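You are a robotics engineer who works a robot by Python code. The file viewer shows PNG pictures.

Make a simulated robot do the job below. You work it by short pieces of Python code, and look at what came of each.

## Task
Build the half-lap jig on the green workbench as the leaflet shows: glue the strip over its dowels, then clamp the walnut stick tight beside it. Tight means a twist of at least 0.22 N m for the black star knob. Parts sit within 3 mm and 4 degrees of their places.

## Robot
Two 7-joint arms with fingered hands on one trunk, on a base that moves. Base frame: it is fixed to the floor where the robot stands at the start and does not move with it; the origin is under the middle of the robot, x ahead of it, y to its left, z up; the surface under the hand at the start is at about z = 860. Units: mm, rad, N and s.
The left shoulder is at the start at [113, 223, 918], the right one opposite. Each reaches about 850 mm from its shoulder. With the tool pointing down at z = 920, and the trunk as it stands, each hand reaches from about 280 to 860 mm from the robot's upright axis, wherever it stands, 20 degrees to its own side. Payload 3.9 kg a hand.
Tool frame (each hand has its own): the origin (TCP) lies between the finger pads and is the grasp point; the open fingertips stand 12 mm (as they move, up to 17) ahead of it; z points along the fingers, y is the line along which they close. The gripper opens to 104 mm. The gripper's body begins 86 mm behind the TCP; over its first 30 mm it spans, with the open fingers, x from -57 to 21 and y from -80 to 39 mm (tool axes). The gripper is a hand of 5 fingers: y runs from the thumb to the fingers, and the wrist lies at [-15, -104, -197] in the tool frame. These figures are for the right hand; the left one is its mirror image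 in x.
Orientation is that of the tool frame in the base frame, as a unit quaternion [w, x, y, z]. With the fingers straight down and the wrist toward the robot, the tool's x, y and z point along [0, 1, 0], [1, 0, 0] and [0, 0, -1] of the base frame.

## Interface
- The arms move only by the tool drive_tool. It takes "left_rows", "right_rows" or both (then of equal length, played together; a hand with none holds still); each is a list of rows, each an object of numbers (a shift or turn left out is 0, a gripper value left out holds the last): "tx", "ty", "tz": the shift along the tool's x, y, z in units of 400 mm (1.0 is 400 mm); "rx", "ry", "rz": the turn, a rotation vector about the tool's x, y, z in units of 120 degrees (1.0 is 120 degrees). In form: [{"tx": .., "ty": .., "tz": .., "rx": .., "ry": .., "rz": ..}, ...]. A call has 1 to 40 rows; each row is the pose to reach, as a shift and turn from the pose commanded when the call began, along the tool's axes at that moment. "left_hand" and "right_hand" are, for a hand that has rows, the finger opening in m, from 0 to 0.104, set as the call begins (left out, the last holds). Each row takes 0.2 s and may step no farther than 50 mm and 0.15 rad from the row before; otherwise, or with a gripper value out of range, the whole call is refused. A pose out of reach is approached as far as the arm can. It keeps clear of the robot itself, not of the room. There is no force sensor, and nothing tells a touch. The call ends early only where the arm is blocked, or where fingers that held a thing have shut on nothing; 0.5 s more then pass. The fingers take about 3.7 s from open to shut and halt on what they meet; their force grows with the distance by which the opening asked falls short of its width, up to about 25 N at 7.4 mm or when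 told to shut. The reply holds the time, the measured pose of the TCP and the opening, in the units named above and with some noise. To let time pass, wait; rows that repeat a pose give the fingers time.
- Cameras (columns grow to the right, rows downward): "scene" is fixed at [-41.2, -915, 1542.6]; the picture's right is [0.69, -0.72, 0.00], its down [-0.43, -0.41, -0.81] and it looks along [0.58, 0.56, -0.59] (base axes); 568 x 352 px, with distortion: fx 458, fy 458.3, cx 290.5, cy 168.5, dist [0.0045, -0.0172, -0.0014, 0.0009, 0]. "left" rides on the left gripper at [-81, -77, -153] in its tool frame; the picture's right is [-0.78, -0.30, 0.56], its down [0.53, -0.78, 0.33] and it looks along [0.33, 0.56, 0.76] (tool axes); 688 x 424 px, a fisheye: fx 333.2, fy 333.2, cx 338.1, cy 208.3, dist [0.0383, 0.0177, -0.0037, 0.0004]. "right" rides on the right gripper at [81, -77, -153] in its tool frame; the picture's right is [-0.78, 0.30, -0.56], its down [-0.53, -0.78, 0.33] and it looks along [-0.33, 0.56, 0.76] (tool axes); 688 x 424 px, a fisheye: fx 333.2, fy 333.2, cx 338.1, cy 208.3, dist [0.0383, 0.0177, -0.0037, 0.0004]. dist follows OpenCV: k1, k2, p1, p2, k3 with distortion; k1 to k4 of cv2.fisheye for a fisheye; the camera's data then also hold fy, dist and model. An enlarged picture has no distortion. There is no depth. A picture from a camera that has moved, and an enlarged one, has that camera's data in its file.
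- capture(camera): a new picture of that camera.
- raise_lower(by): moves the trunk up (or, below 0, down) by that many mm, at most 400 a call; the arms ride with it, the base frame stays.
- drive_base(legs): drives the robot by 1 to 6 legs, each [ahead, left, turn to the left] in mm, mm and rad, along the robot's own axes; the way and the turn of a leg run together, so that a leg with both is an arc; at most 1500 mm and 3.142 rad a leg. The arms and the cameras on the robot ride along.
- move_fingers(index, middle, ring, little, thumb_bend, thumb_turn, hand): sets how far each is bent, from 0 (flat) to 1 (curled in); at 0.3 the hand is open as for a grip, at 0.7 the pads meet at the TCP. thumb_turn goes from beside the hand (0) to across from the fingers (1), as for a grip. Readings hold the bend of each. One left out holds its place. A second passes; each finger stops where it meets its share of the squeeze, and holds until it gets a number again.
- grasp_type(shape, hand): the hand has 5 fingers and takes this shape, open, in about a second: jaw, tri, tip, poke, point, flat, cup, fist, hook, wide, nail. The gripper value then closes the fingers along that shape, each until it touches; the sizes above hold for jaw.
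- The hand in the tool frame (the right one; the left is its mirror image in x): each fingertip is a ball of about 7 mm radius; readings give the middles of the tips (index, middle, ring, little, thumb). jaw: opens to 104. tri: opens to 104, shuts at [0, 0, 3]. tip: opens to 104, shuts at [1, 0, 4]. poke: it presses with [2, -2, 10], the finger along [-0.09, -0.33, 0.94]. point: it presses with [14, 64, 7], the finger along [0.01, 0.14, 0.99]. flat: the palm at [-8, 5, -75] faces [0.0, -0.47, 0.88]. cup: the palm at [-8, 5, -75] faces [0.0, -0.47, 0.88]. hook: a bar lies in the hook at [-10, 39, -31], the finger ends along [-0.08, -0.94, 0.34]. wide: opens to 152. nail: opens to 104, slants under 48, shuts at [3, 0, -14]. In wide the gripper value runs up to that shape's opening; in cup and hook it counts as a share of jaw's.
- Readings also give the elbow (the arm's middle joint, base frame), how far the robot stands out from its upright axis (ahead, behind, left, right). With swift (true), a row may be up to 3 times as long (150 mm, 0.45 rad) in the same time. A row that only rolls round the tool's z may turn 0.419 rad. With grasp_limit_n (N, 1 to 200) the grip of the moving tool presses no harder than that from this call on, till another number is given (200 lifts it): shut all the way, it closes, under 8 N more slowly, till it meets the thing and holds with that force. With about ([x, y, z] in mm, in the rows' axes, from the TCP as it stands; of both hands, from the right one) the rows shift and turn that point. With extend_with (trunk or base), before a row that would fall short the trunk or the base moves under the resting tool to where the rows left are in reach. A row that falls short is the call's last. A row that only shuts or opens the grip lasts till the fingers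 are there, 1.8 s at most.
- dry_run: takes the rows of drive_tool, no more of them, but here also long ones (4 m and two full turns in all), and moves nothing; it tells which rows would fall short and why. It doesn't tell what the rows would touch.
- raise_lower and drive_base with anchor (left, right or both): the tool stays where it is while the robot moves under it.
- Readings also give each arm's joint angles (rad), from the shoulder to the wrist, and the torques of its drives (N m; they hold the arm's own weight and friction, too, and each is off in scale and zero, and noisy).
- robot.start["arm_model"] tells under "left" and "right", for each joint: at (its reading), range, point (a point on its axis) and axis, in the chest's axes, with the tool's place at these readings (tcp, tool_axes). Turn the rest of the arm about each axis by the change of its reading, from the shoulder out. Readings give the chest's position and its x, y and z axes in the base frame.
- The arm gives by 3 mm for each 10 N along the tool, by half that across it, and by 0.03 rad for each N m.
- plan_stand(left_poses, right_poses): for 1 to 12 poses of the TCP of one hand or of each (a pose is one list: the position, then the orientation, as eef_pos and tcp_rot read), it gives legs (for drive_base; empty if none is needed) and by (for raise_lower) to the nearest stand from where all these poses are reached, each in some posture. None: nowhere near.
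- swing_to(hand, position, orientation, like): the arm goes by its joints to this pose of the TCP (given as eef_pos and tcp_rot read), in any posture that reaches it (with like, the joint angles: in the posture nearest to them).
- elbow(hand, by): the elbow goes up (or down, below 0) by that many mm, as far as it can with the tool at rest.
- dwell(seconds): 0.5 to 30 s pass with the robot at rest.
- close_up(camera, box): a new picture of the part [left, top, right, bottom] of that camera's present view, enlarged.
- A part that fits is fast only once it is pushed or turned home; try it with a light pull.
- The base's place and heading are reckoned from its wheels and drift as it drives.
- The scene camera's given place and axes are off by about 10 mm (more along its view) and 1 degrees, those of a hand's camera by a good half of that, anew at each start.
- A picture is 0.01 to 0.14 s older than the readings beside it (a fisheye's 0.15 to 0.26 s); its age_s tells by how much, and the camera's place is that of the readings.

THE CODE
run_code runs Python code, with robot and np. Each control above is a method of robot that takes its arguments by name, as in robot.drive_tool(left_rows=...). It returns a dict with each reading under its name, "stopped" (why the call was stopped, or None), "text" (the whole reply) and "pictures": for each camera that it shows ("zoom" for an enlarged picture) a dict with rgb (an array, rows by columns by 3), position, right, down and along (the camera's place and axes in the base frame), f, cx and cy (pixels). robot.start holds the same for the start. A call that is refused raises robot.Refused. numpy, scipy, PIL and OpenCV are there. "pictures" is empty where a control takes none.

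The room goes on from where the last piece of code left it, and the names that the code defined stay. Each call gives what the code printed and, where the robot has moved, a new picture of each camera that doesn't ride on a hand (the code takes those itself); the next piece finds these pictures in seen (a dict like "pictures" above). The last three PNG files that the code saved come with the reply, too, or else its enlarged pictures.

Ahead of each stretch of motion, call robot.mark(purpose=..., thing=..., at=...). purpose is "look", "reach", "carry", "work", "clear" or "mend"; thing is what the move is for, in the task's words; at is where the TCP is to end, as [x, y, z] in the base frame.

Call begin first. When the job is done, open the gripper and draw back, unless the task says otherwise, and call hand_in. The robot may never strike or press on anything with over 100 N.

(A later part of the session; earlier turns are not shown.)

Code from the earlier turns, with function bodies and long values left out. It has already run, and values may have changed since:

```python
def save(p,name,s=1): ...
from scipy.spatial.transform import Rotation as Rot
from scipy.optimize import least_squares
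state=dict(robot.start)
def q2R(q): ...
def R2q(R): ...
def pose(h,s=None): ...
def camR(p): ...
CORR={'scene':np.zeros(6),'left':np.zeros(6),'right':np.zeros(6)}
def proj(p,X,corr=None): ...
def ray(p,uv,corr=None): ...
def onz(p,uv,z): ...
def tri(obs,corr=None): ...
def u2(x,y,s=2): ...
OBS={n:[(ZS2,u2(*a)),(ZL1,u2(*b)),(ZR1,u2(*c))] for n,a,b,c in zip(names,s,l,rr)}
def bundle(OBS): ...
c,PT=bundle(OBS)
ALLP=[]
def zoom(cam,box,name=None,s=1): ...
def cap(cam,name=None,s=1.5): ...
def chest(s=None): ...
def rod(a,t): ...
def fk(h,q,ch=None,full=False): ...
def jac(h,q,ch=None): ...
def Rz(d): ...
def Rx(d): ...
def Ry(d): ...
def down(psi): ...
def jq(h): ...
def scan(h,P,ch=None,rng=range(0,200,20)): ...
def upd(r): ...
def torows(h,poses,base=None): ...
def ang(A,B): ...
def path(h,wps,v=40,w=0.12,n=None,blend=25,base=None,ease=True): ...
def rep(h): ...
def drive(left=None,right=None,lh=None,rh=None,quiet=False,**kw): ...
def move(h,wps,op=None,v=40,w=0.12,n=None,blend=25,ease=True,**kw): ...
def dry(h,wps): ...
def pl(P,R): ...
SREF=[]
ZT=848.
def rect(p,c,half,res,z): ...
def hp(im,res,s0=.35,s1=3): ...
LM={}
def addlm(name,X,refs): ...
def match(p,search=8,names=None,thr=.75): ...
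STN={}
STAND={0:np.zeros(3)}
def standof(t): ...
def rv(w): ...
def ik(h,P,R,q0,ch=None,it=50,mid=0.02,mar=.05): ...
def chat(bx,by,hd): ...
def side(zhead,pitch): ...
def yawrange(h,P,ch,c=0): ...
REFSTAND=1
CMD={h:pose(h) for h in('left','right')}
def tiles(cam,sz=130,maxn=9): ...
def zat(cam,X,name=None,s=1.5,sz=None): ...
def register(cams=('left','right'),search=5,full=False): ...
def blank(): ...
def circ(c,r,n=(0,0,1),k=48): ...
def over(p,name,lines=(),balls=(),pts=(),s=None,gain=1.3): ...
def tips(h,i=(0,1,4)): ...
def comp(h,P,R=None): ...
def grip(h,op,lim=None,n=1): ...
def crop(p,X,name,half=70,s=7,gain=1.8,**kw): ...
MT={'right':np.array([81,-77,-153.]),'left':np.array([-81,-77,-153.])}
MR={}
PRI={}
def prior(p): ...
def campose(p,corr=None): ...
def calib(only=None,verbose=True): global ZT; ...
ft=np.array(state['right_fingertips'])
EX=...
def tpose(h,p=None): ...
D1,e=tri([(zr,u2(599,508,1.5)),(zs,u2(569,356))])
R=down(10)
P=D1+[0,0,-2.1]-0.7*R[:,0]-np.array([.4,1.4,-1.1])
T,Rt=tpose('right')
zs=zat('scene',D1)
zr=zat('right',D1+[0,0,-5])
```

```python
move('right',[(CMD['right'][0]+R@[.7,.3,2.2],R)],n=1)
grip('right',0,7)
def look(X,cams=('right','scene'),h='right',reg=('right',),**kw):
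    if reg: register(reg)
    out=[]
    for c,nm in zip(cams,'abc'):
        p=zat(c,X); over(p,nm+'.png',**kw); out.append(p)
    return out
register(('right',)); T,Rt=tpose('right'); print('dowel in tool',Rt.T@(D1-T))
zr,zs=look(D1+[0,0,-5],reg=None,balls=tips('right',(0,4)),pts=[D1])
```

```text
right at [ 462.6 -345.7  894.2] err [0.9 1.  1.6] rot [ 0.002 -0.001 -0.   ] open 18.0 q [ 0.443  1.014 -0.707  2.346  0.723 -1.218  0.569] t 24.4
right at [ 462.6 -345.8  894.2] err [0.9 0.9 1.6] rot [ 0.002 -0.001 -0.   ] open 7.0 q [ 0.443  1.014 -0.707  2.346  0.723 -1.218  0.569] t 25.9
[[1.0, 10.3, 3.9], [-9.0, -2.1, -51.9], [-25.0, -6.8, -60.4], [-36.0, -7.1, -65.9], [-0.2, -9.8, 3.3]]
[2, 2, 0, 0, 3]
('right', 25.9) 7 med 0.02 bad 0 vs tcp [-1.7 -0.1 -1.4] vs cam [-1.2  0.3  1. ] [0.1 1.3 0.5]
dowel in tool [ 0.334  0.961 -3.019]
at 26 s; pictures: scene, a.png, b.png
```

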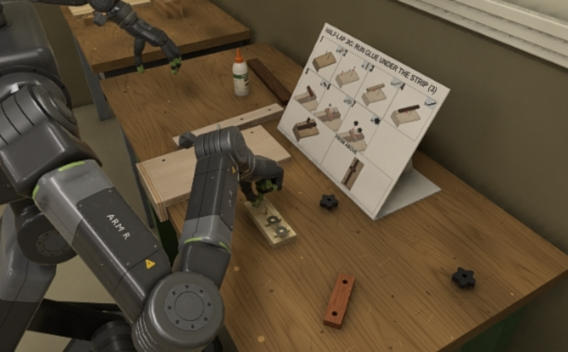

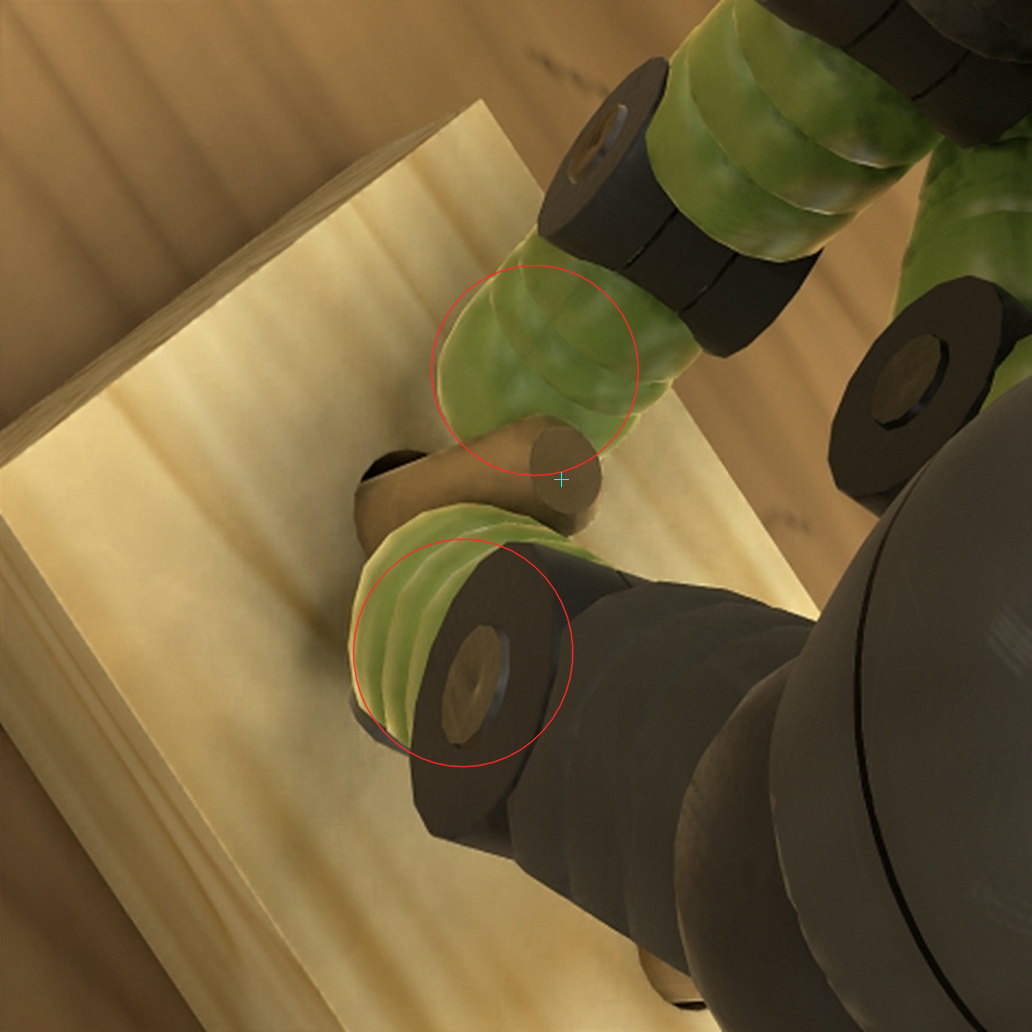

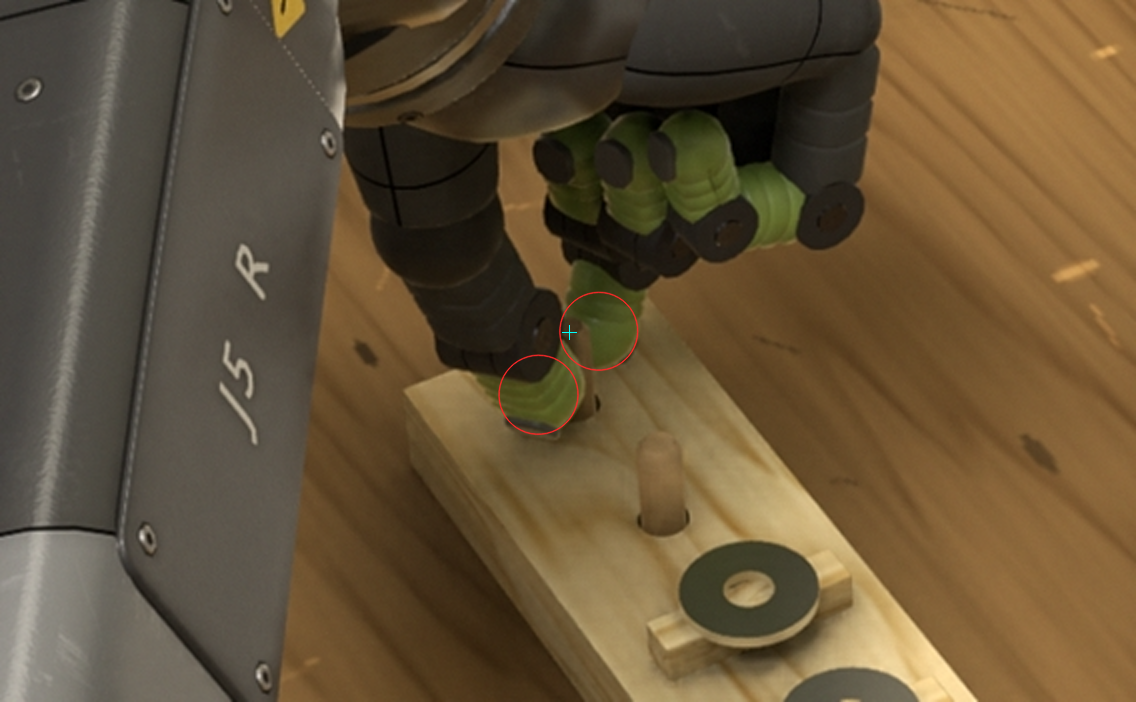

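```python
H1=LM['H1']['X'].copy();H2=LM['H2']['X'].copy()
robot.mark(purpose='carry',thing='first dowel',at=(H2+[0,0,15]).round().tolist())
move('right',[(CMD['right'][0]+[0,0,40],R)],v=9)
zr,zs=look(tpose('right')[0]+[0,0,-14],balls=tips('right',(0,4)))
```

```text
right at [ 461.8 -346.1  931.9] err [ 0.1  0.6 -0.7] rot [ 0.002 -0.001 -0.   ] open 6.9 q [ 0.538  1.018 -0.665  2.391  0.829 -1.319  0.583] t 27.5
[3, 1, 0, 1, 0]
('right', 27.5) 5 med 0.04 bad 0 vs tcp [-0.6 -0.4 -1.2] vs cam [-1.9 -1.1 -1.4] [-0.3  1.8 -0.5]
at 28 s; pictures: scene, a.png, b.png
```

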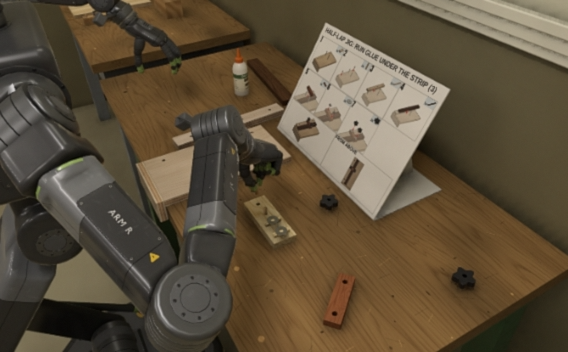

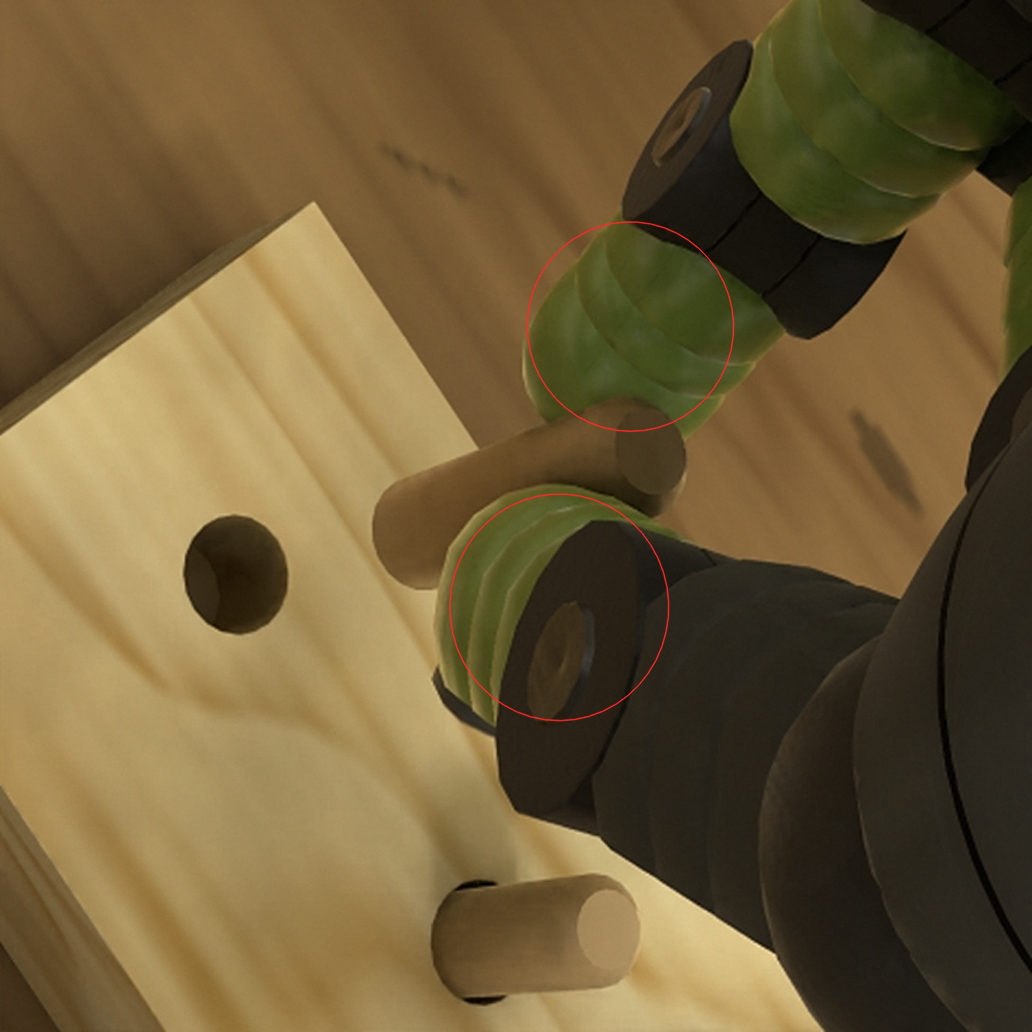

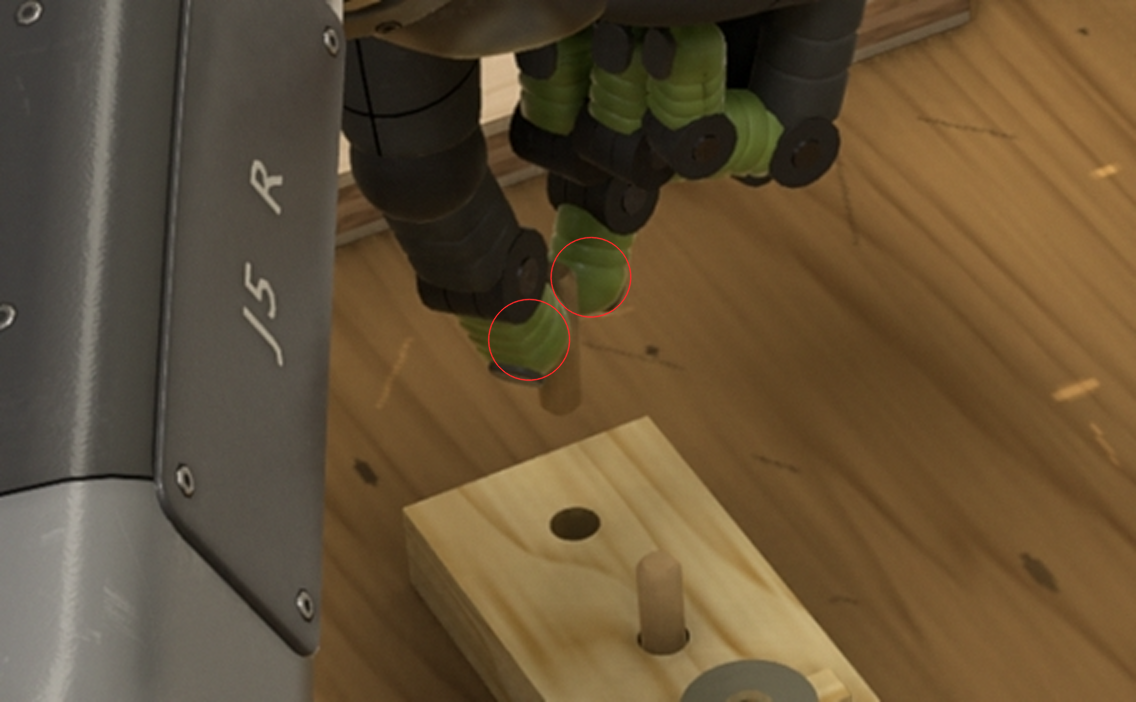

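```python
top,e1=tri([(zr,u2(649,452,1.5)),(zs,u2(558,275))]); bot,e2=tri([(zr,u2(418,534,1.5)),(zs,u2(560.5,399))])
T,Rt=tpose('right'); dt=Rt.T@(top-T); db=Rt.T@(bot-T); print(top,bot,e1,e2,dt,db)
L=[circ(top,2.8),circ(top+[0,0,-2],3.9),circ(bot,3.9)]
crop(zr,(top+bot)/2,'a.png',half=130,s=4,gain=1.5,lines=L);crop(zs,(top+bot)/2,'b.png',half=60,s=8,lines=L)
p=zat('scene',H2); crop(p,H2,'c.png',half=30,s=12,gain=1.2,lines=[circ(H2,4.2)]);
```

```text
[ 462.328 -345.346  935.505] [ 460.805 -345.033  908.122] [0.53, 0.53] [0.43, 0.43] [ 0.946  1.302 -4.788] [ 1.5   -0.138 22.595]
at 28 s; pictures: a.png, b.png, c.png
```

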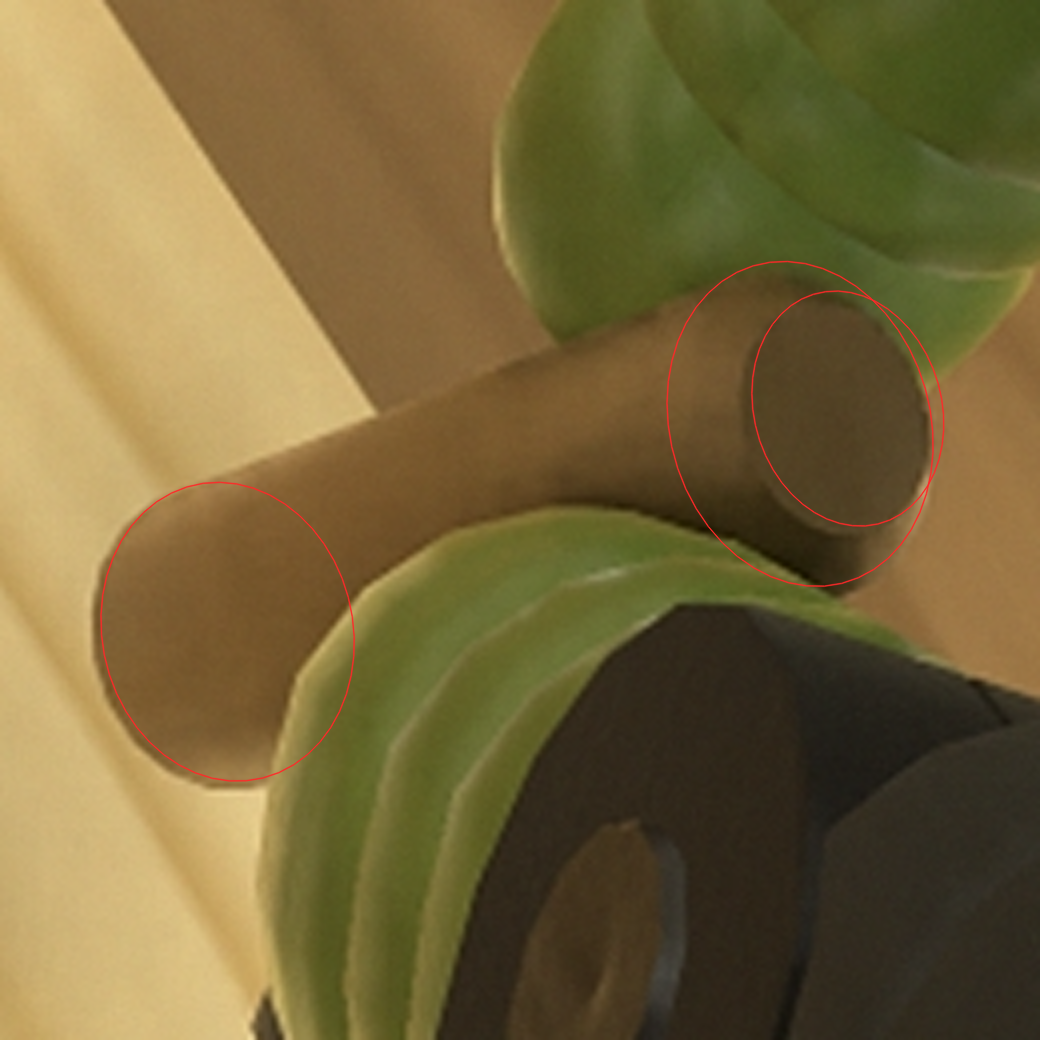

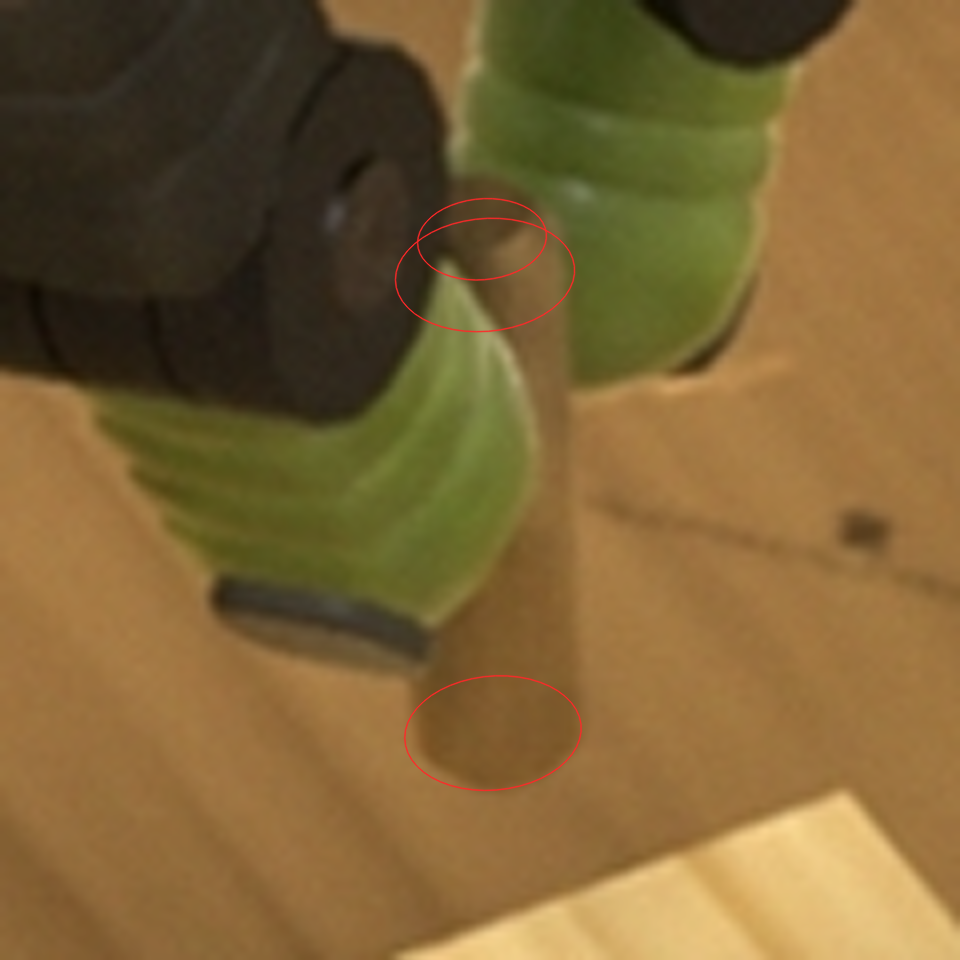

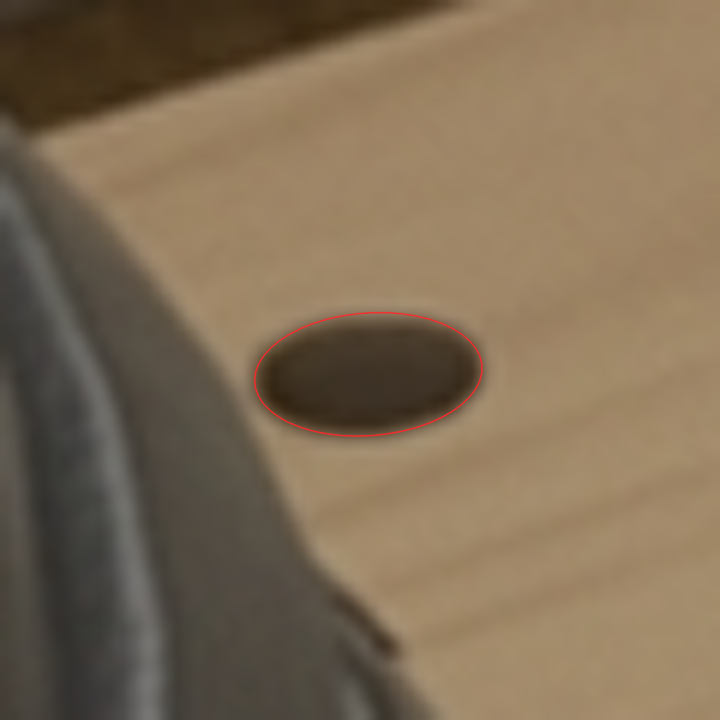

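```python
PS=[p for p in ALLP if p['cam']=='scene' and p['t']==0 and p['f']<500][0]
bl=onz(PS,u2(574,256),862); br=onz(PS,u2(766,434),862); print(bl,br)
eu=(H2-H1)*[1,1,0]; eu/=np.linalg.norm(eu); ev=np.array([-eu[1],eu[0],0]); BA=np.degrees(np.arctan2(eu[1],eu[0])); print(BA,np.linalg.norm(H2-H1))
for uv,b in(((669,46),bl),((915,178),br)):
    C,d=ray(PS,u2(*uv)); w=(bl-br)/np.linalg.norm(bl-br); X=C+d*((b-C)@w)/(d@w); print(X,X@eu,b@eu)
print('H2 u',H2@eu)
def align(R,a_tool,a_world):
    a=R@np.array(a_tool,float); a/=np.linalg.norm(a); w=np.cross(a,a_world); s=np.linalg.norm(w)
    return rv(w/s*np.arctan2(s,a@np.array(a_world)))@R
ax=(db-dt)/np.linalg.norm(db-dt); tipT=db+2*ax
R2=align(down(35),ax,[0,0,-1]); P2=H2+[0,0,7]-R2@tipT
pa=path('right',[((520,-290,970),align(down(20),ax,[0,0,-1])),(P2+[0,-10,55],R2),(P2,R2)],v=35); dry('right',pa);
```

```text
[ 724.976 -150.492  862.   ] [ 603.08  -547.801  862.   ]
-18.07743749419721 239.80457917921774
[ 867.568 -194.24  1124.363] 885.0163260125147 735.887898486336
[ 746.729 -591.873 1120.703] 893.5289155559146 743.2942538598573
H2 u 659.2520138200027
every row is in reach
right fingertips at the last pose, as now bent (base frame): [[659.0, -125.0, 906.0], [650.0, -140.0, 967.0], [658.0, -155.0, 976.0], [663.0, -166.0, 981.0], [644.0, -136.0, 906.0]]
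at 28 s; pictures: scene
```

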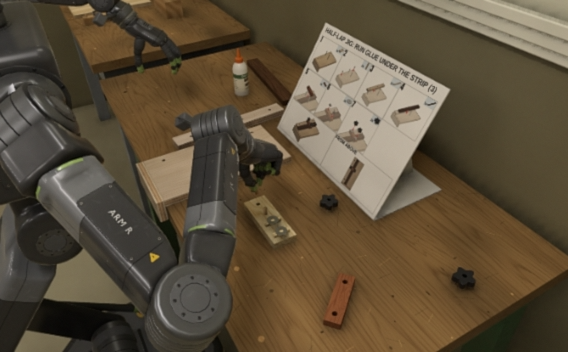

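```python
drive(right=pa); print(state['right_elbow'],state['chest position'])
register()
T,Rt=tpose('right'); print(T-CMD['right'][0],'tip',T+Rt@tipT-H2)
def dl(T,Rt): return [circ(T+Rt@dt,2.8),circ(T+Rt@db,3.9)]
zr,zs,zl=look(H2+[0,0,10],cams=('right','scene','left'),reg=None,lines=dl(T,Rt)+[circ(H2,4.2)])
```

```text
right at [ 653.1 -131.1  909.7] err [2.2 0.1 0.2] rot [-0.     0.003 -0.   ] open 6.9 q [ 0.923  0.208 -1.021  1.646  0.747 -1.239  0.195] t 31.1
[357.8, -403.2, 1007.2] [154.3, -50.4, 1200.9]
[1, 5, 1, 4, 5, 3, 1, 2, 2, 1, 3, 3, 3, 7, 1, 1]
('left', 31.1) 24 med 0.09 bad 0 vs tcp [ 1.   1.  -0.6] vs cam [-0.3  0.6  0.5] [-1.  -0.5 -0.6]
('right', 31.1) 19 med 0.04 bad 0 vs tcp [ 0.3  0.8 -1.2] vs cam [ 0.8 -0.1  0.4] [-0.5 -0.8 -0.1]
[ 2.497  0.972 -0.97 ] tip [2.481 0.97  6.03 ]
at 31 s; pictures: scene, a.png, b.png, c.png
```

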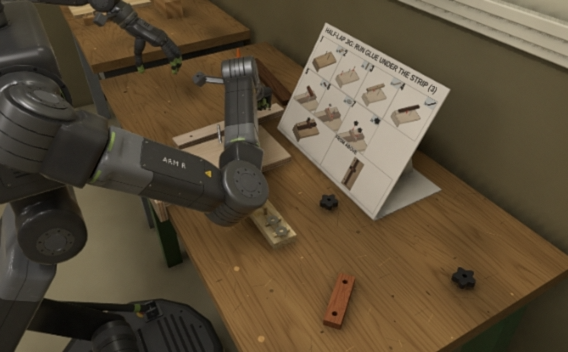

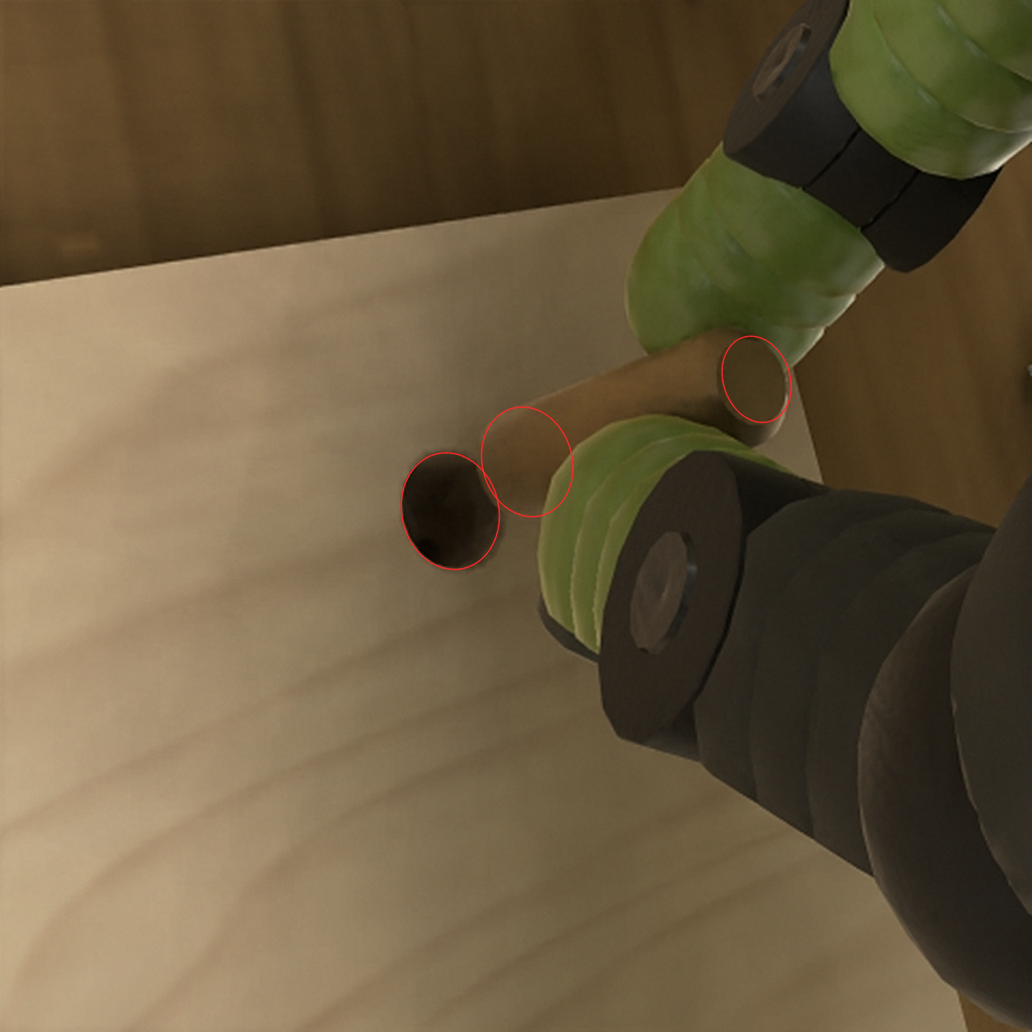

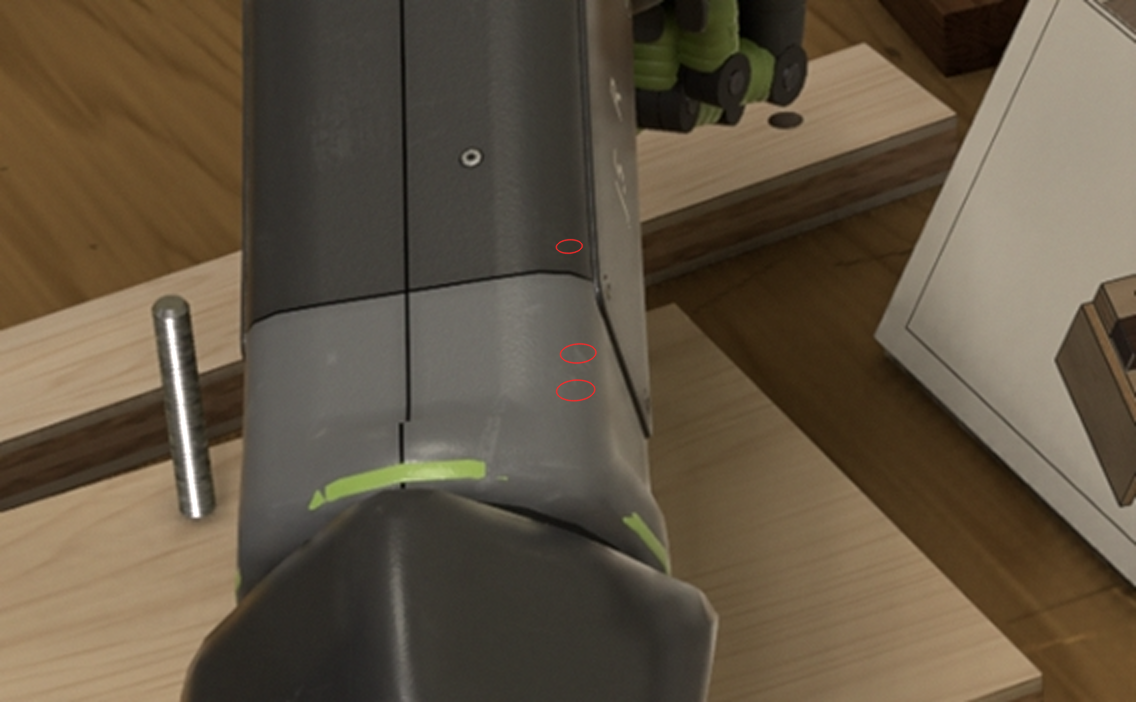

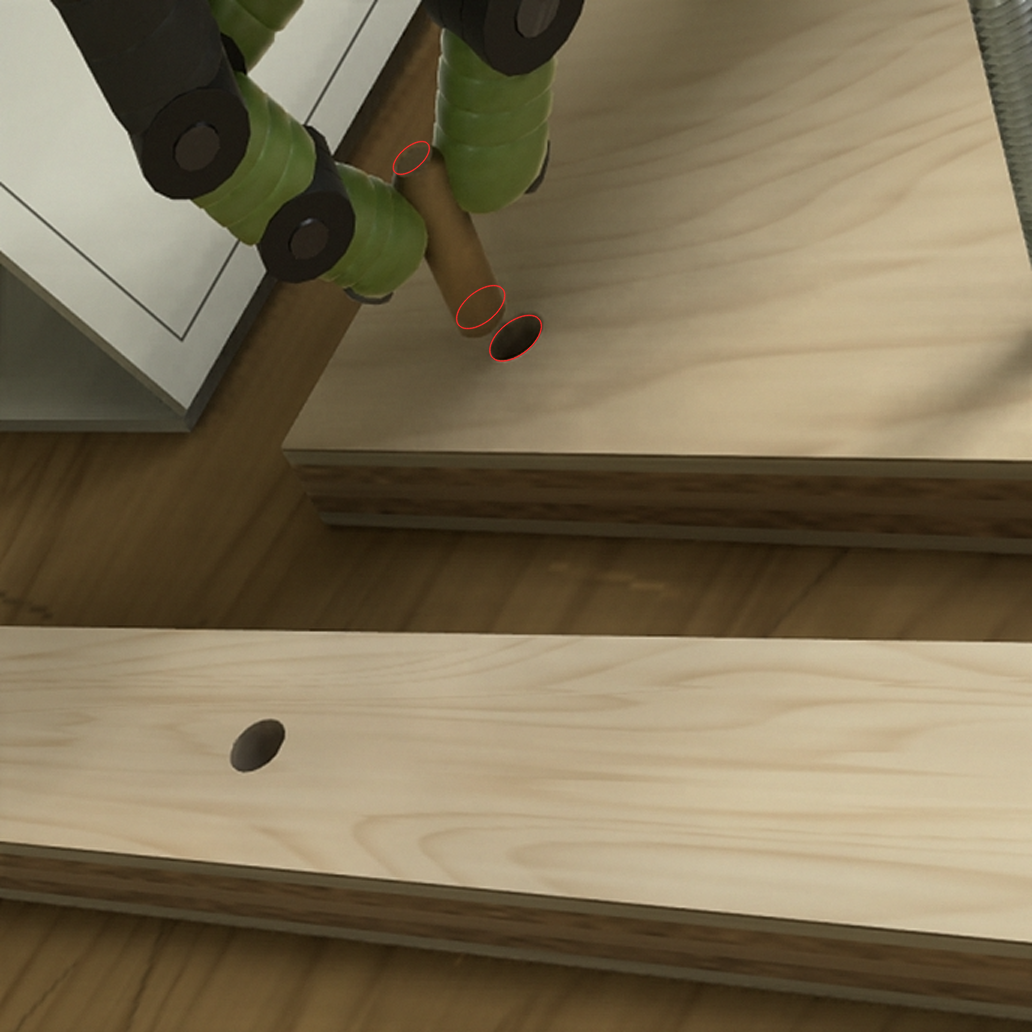

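```python
tip=T+Rt@tipT
move('right',[(CMD['right'][0]+H2+[0,0,2]-tip,R2)],n=2)
register(); T,Rt=tpose('right'); print(T-CMD['right'][0],'tip',T+Rt@tipT-H2)
zr=zat('right',H2+[0,0,10]); zl=zat('left',H2+[0,0,10],sz=70)
L=dl(T,Rt)+[circ(H2,4.2),circ(T+Rt@tipT,2.8)]
crop(zr,H2+[0,0,10],'a.png',half=130,s=4,lines=L);crop(zl,H2+[0,0,10],'b.png',half=130,s=4,gain=1.4,lines=L);crop(zl,H2+[0,0,10],'c.png',half=130,s=4,gain=1.4);
```

```text
right at [ 647.6 -130.8  905.9] err [-0.8  1.4  0.5] rot [-0.     0.003 -0.   ] open 6.9 q [ 0.911  0.218 -1.023  1.663  0.74  -1.239  0.201] t 31.9
[1, 5, 1, 4, 5, 3, 1, 2, 2, 1, 4, 3, 3, 7, 1, 0]
('left', 31.9) 24 med 0.10 bad 1 vs tcp [ 1.   1.  -0.5] vs cam [-0.4  0.6  0.6] [-0.8 -0.4 -0.5]
('right', 31.9) 19 med 0.06 bad 0 vs tcp [ 1.4 -0.4 -0.4] vs cam [ 0.1 -0.5 -0.1] [-0.5 -0.3 -0.4]
[0.577 0.962 0.1  ] tip [-1.918 -0.008  3.07 ]
at 32 s; pictures: scene, a.png, b.png, c.png
```

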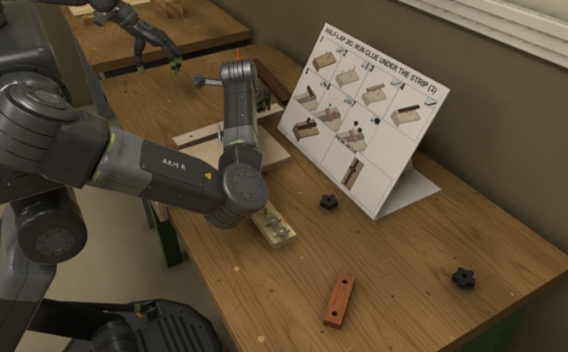

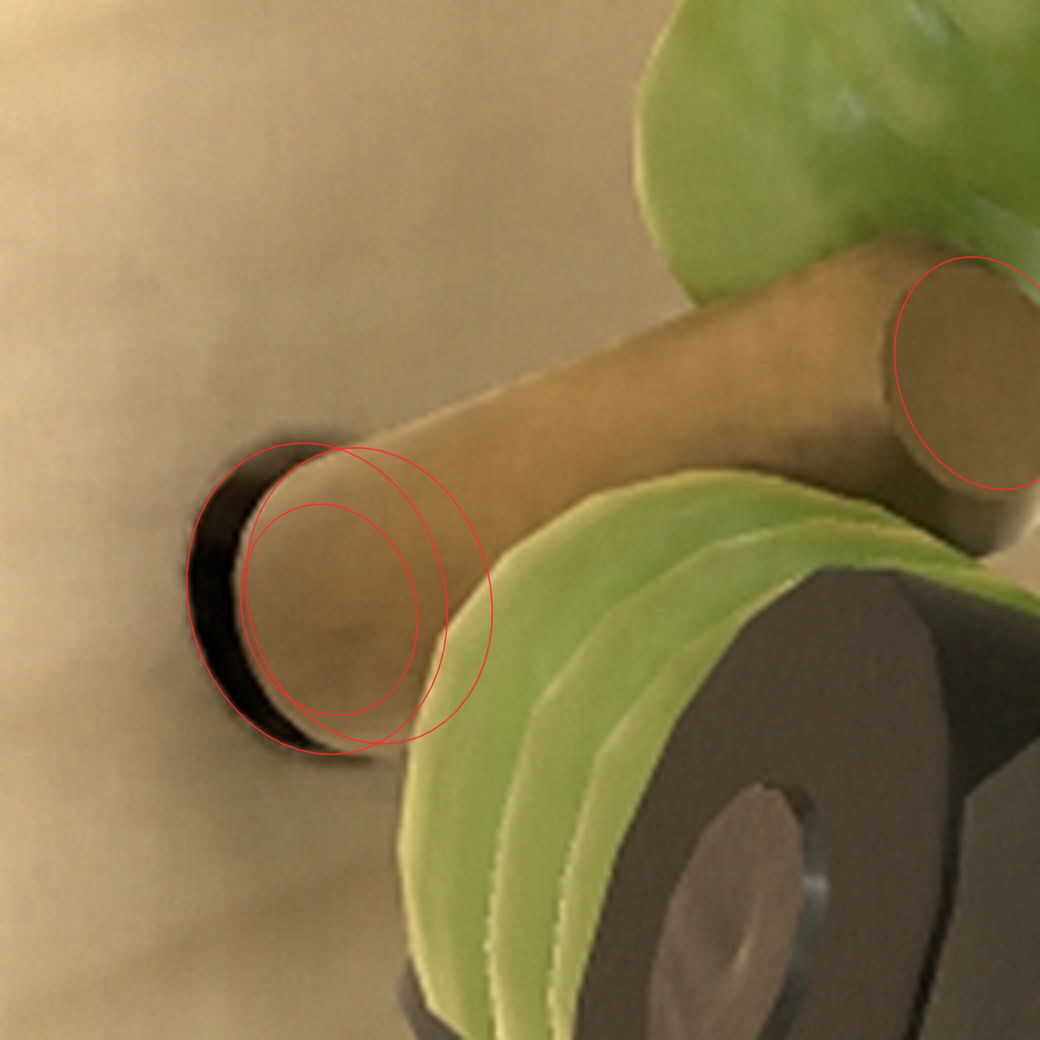

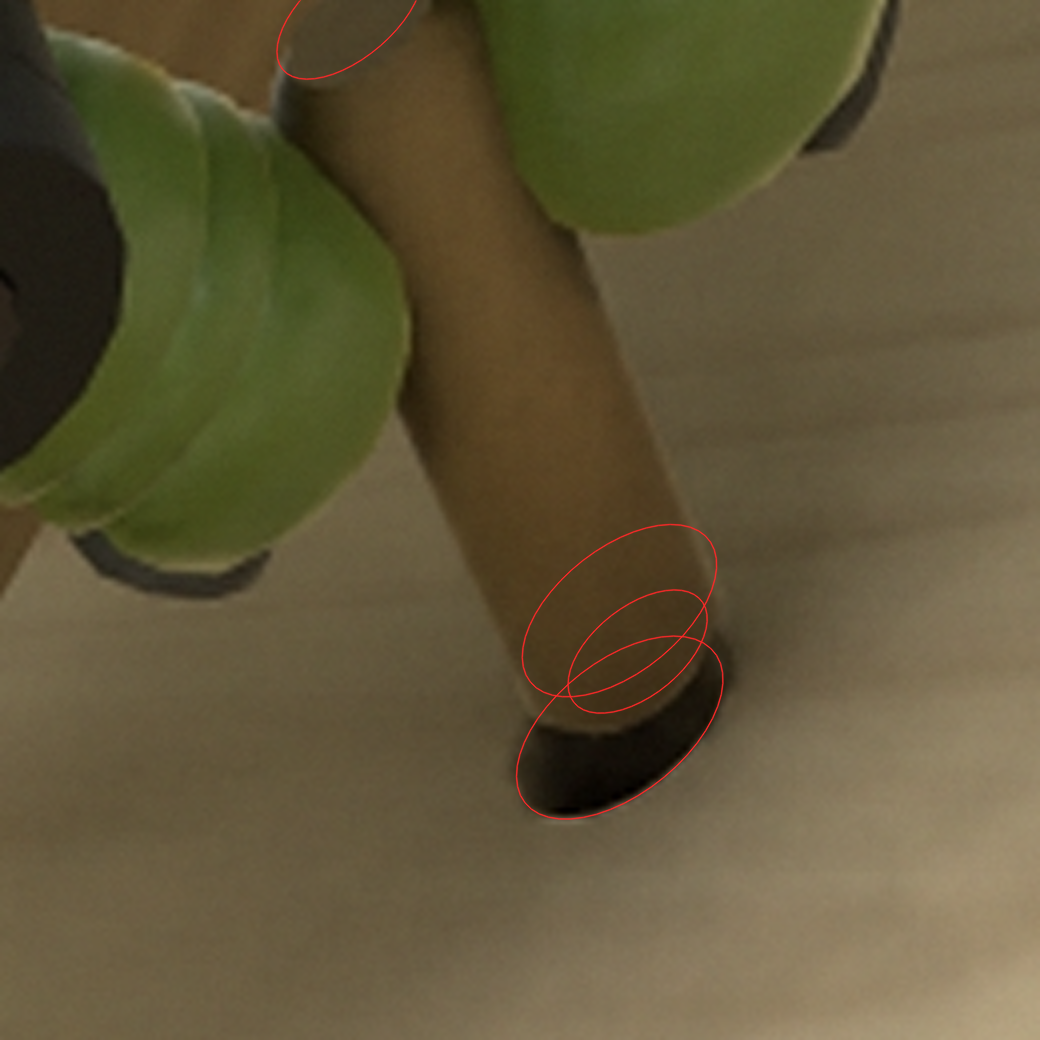

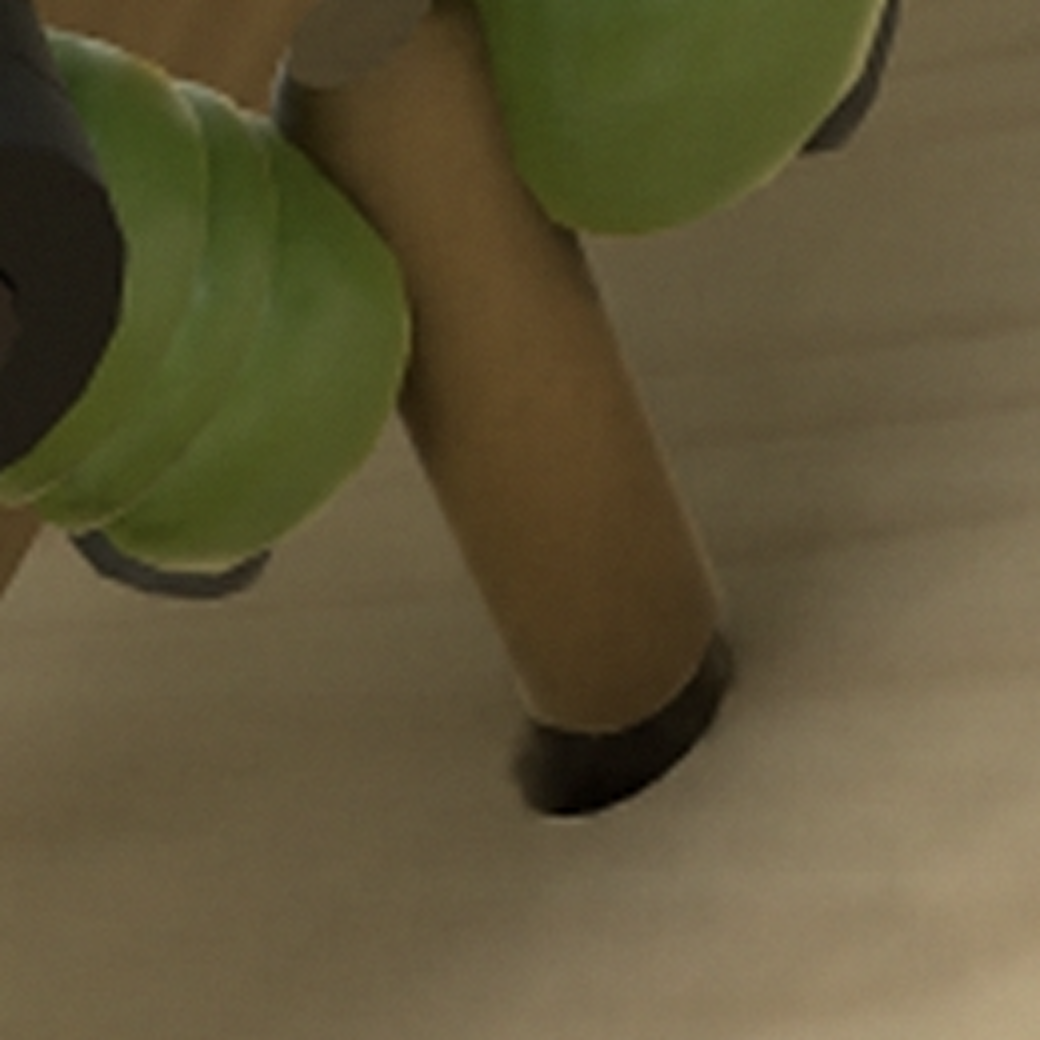

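```python
move('right',[(CMD['right'][0]+[1.7,0,-1.6],R2)],n=2)
register(('right',)); T,Rt=tpose('right'); print(T-CMD['right'][0],'tip',T+Rt@tipT-H2, state['chest position'])
```

```text
right at [ 648.8 -132.4  903.6] err [-1.3 -0.2 -0.2] rot [-0.     0.003 -0.   ] open 6.9 q [ 0.911  0.216 -1.023  1.655  0.74  -1.232  0.195] t 32.7
[1, 3, 3, 3, 7, 1, 0]
('right', 32.7) 18 med 0.06 bad 0 vs tcp [0.9 1.1 0.5] vs cam [-0.4  0.2  1.3] [-0.5 -0.1  1.1]
[-0.41   0.874  0.257] tip [-1.209 -0.088  1.627] [154.3, -50.3, 1200.9]
at 33 s; pictures: scene, 291_zoom.png, 292_zoom.png, 293_zoom.png
```

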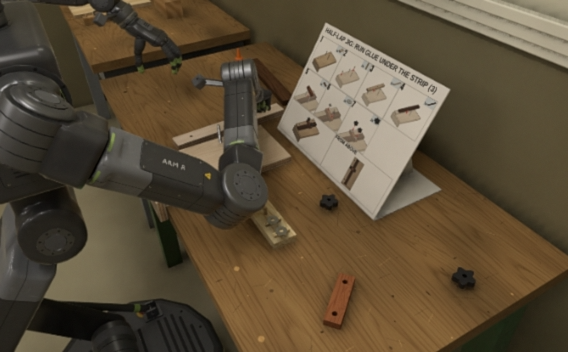

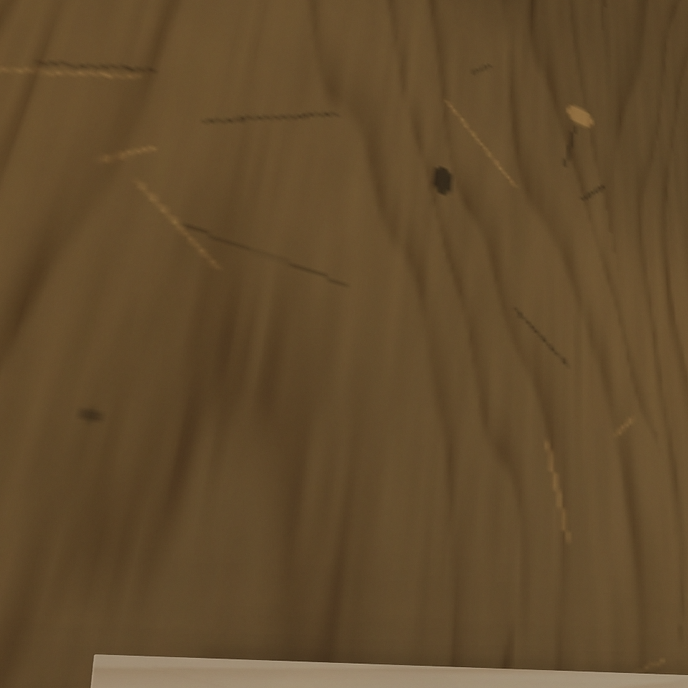

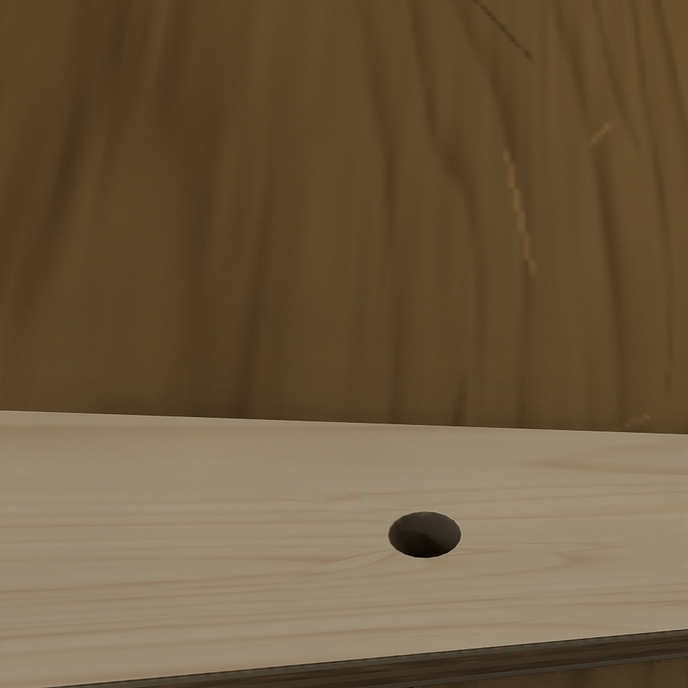

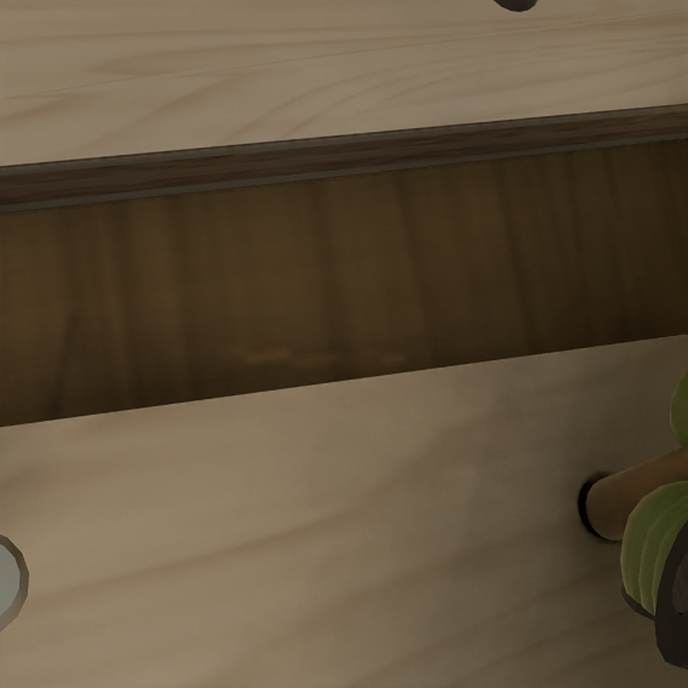

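```python
robot.mark(purpose='work',thing='first dowel',at=(H2+[0,0,14]).round().tolist())
c=CMD['right'][0]+[1.1,0,0]
drive(right=[(c+[0,0,-z],R2) for z in(0.5,1.5,3,5,7,9,11,12)])
register(); T,Rt=tpose('right'); print(T-CMD['right'][0],'tip',T+Rt@tipT-H2,state['right_fingertips'])
zr=zat('right',H2+[0,0,10]); zl=zat('left',H2+[0,0,10],sz=70)
L=dl(T,Rt)[:1]+[circ(H2,4.2)]
crop(zr,H2+[0,0,10],'a.png',half=150,s=3,lines=L);crop(zl,H2+[0,0,10],'b.png',half=150,s=3,gain=1.4,lines=L);
```

```text
right at [ 650.2 -132.   894. ] err [-1.   0.2  2.2] rot [-0.    -0.002  0.001] open 7.0 q [ 0.895  0.218 -1.03   1.641  0.728 -1.208  0.185] t 34.6
[1, 5, 1, 4, 5, 2, 1, 2, 2, 1, 3, 5, 1, 1, 4, 0]
('left', 34.6) 23 med 0.09 bad 0 vs tcp [ 1.3  1.  -0.7] vs cam [-0.1  0.6  0.3] [-0.9 -0.4 -0.5]
('right', 34.6) 15 med 0.06 bad 0 vs tcp [ 1.   0.2 -0.7] vs cam [-1.  -0.5 -0.2] [-0.4  1.4 -0. ]
[0.057 0.368 1.434] tip [ 0.399 -0.598 -9.195] [[2.3, 9.6, 4.1], [-7.6, -2.0, -58.2], [-25.2, -3.6, -66.4], [-36.9, -6.0, -71.6], [-2.0, -7.7, 2.2]]
at 35 s; pictures: scene, a.png, b.png
```

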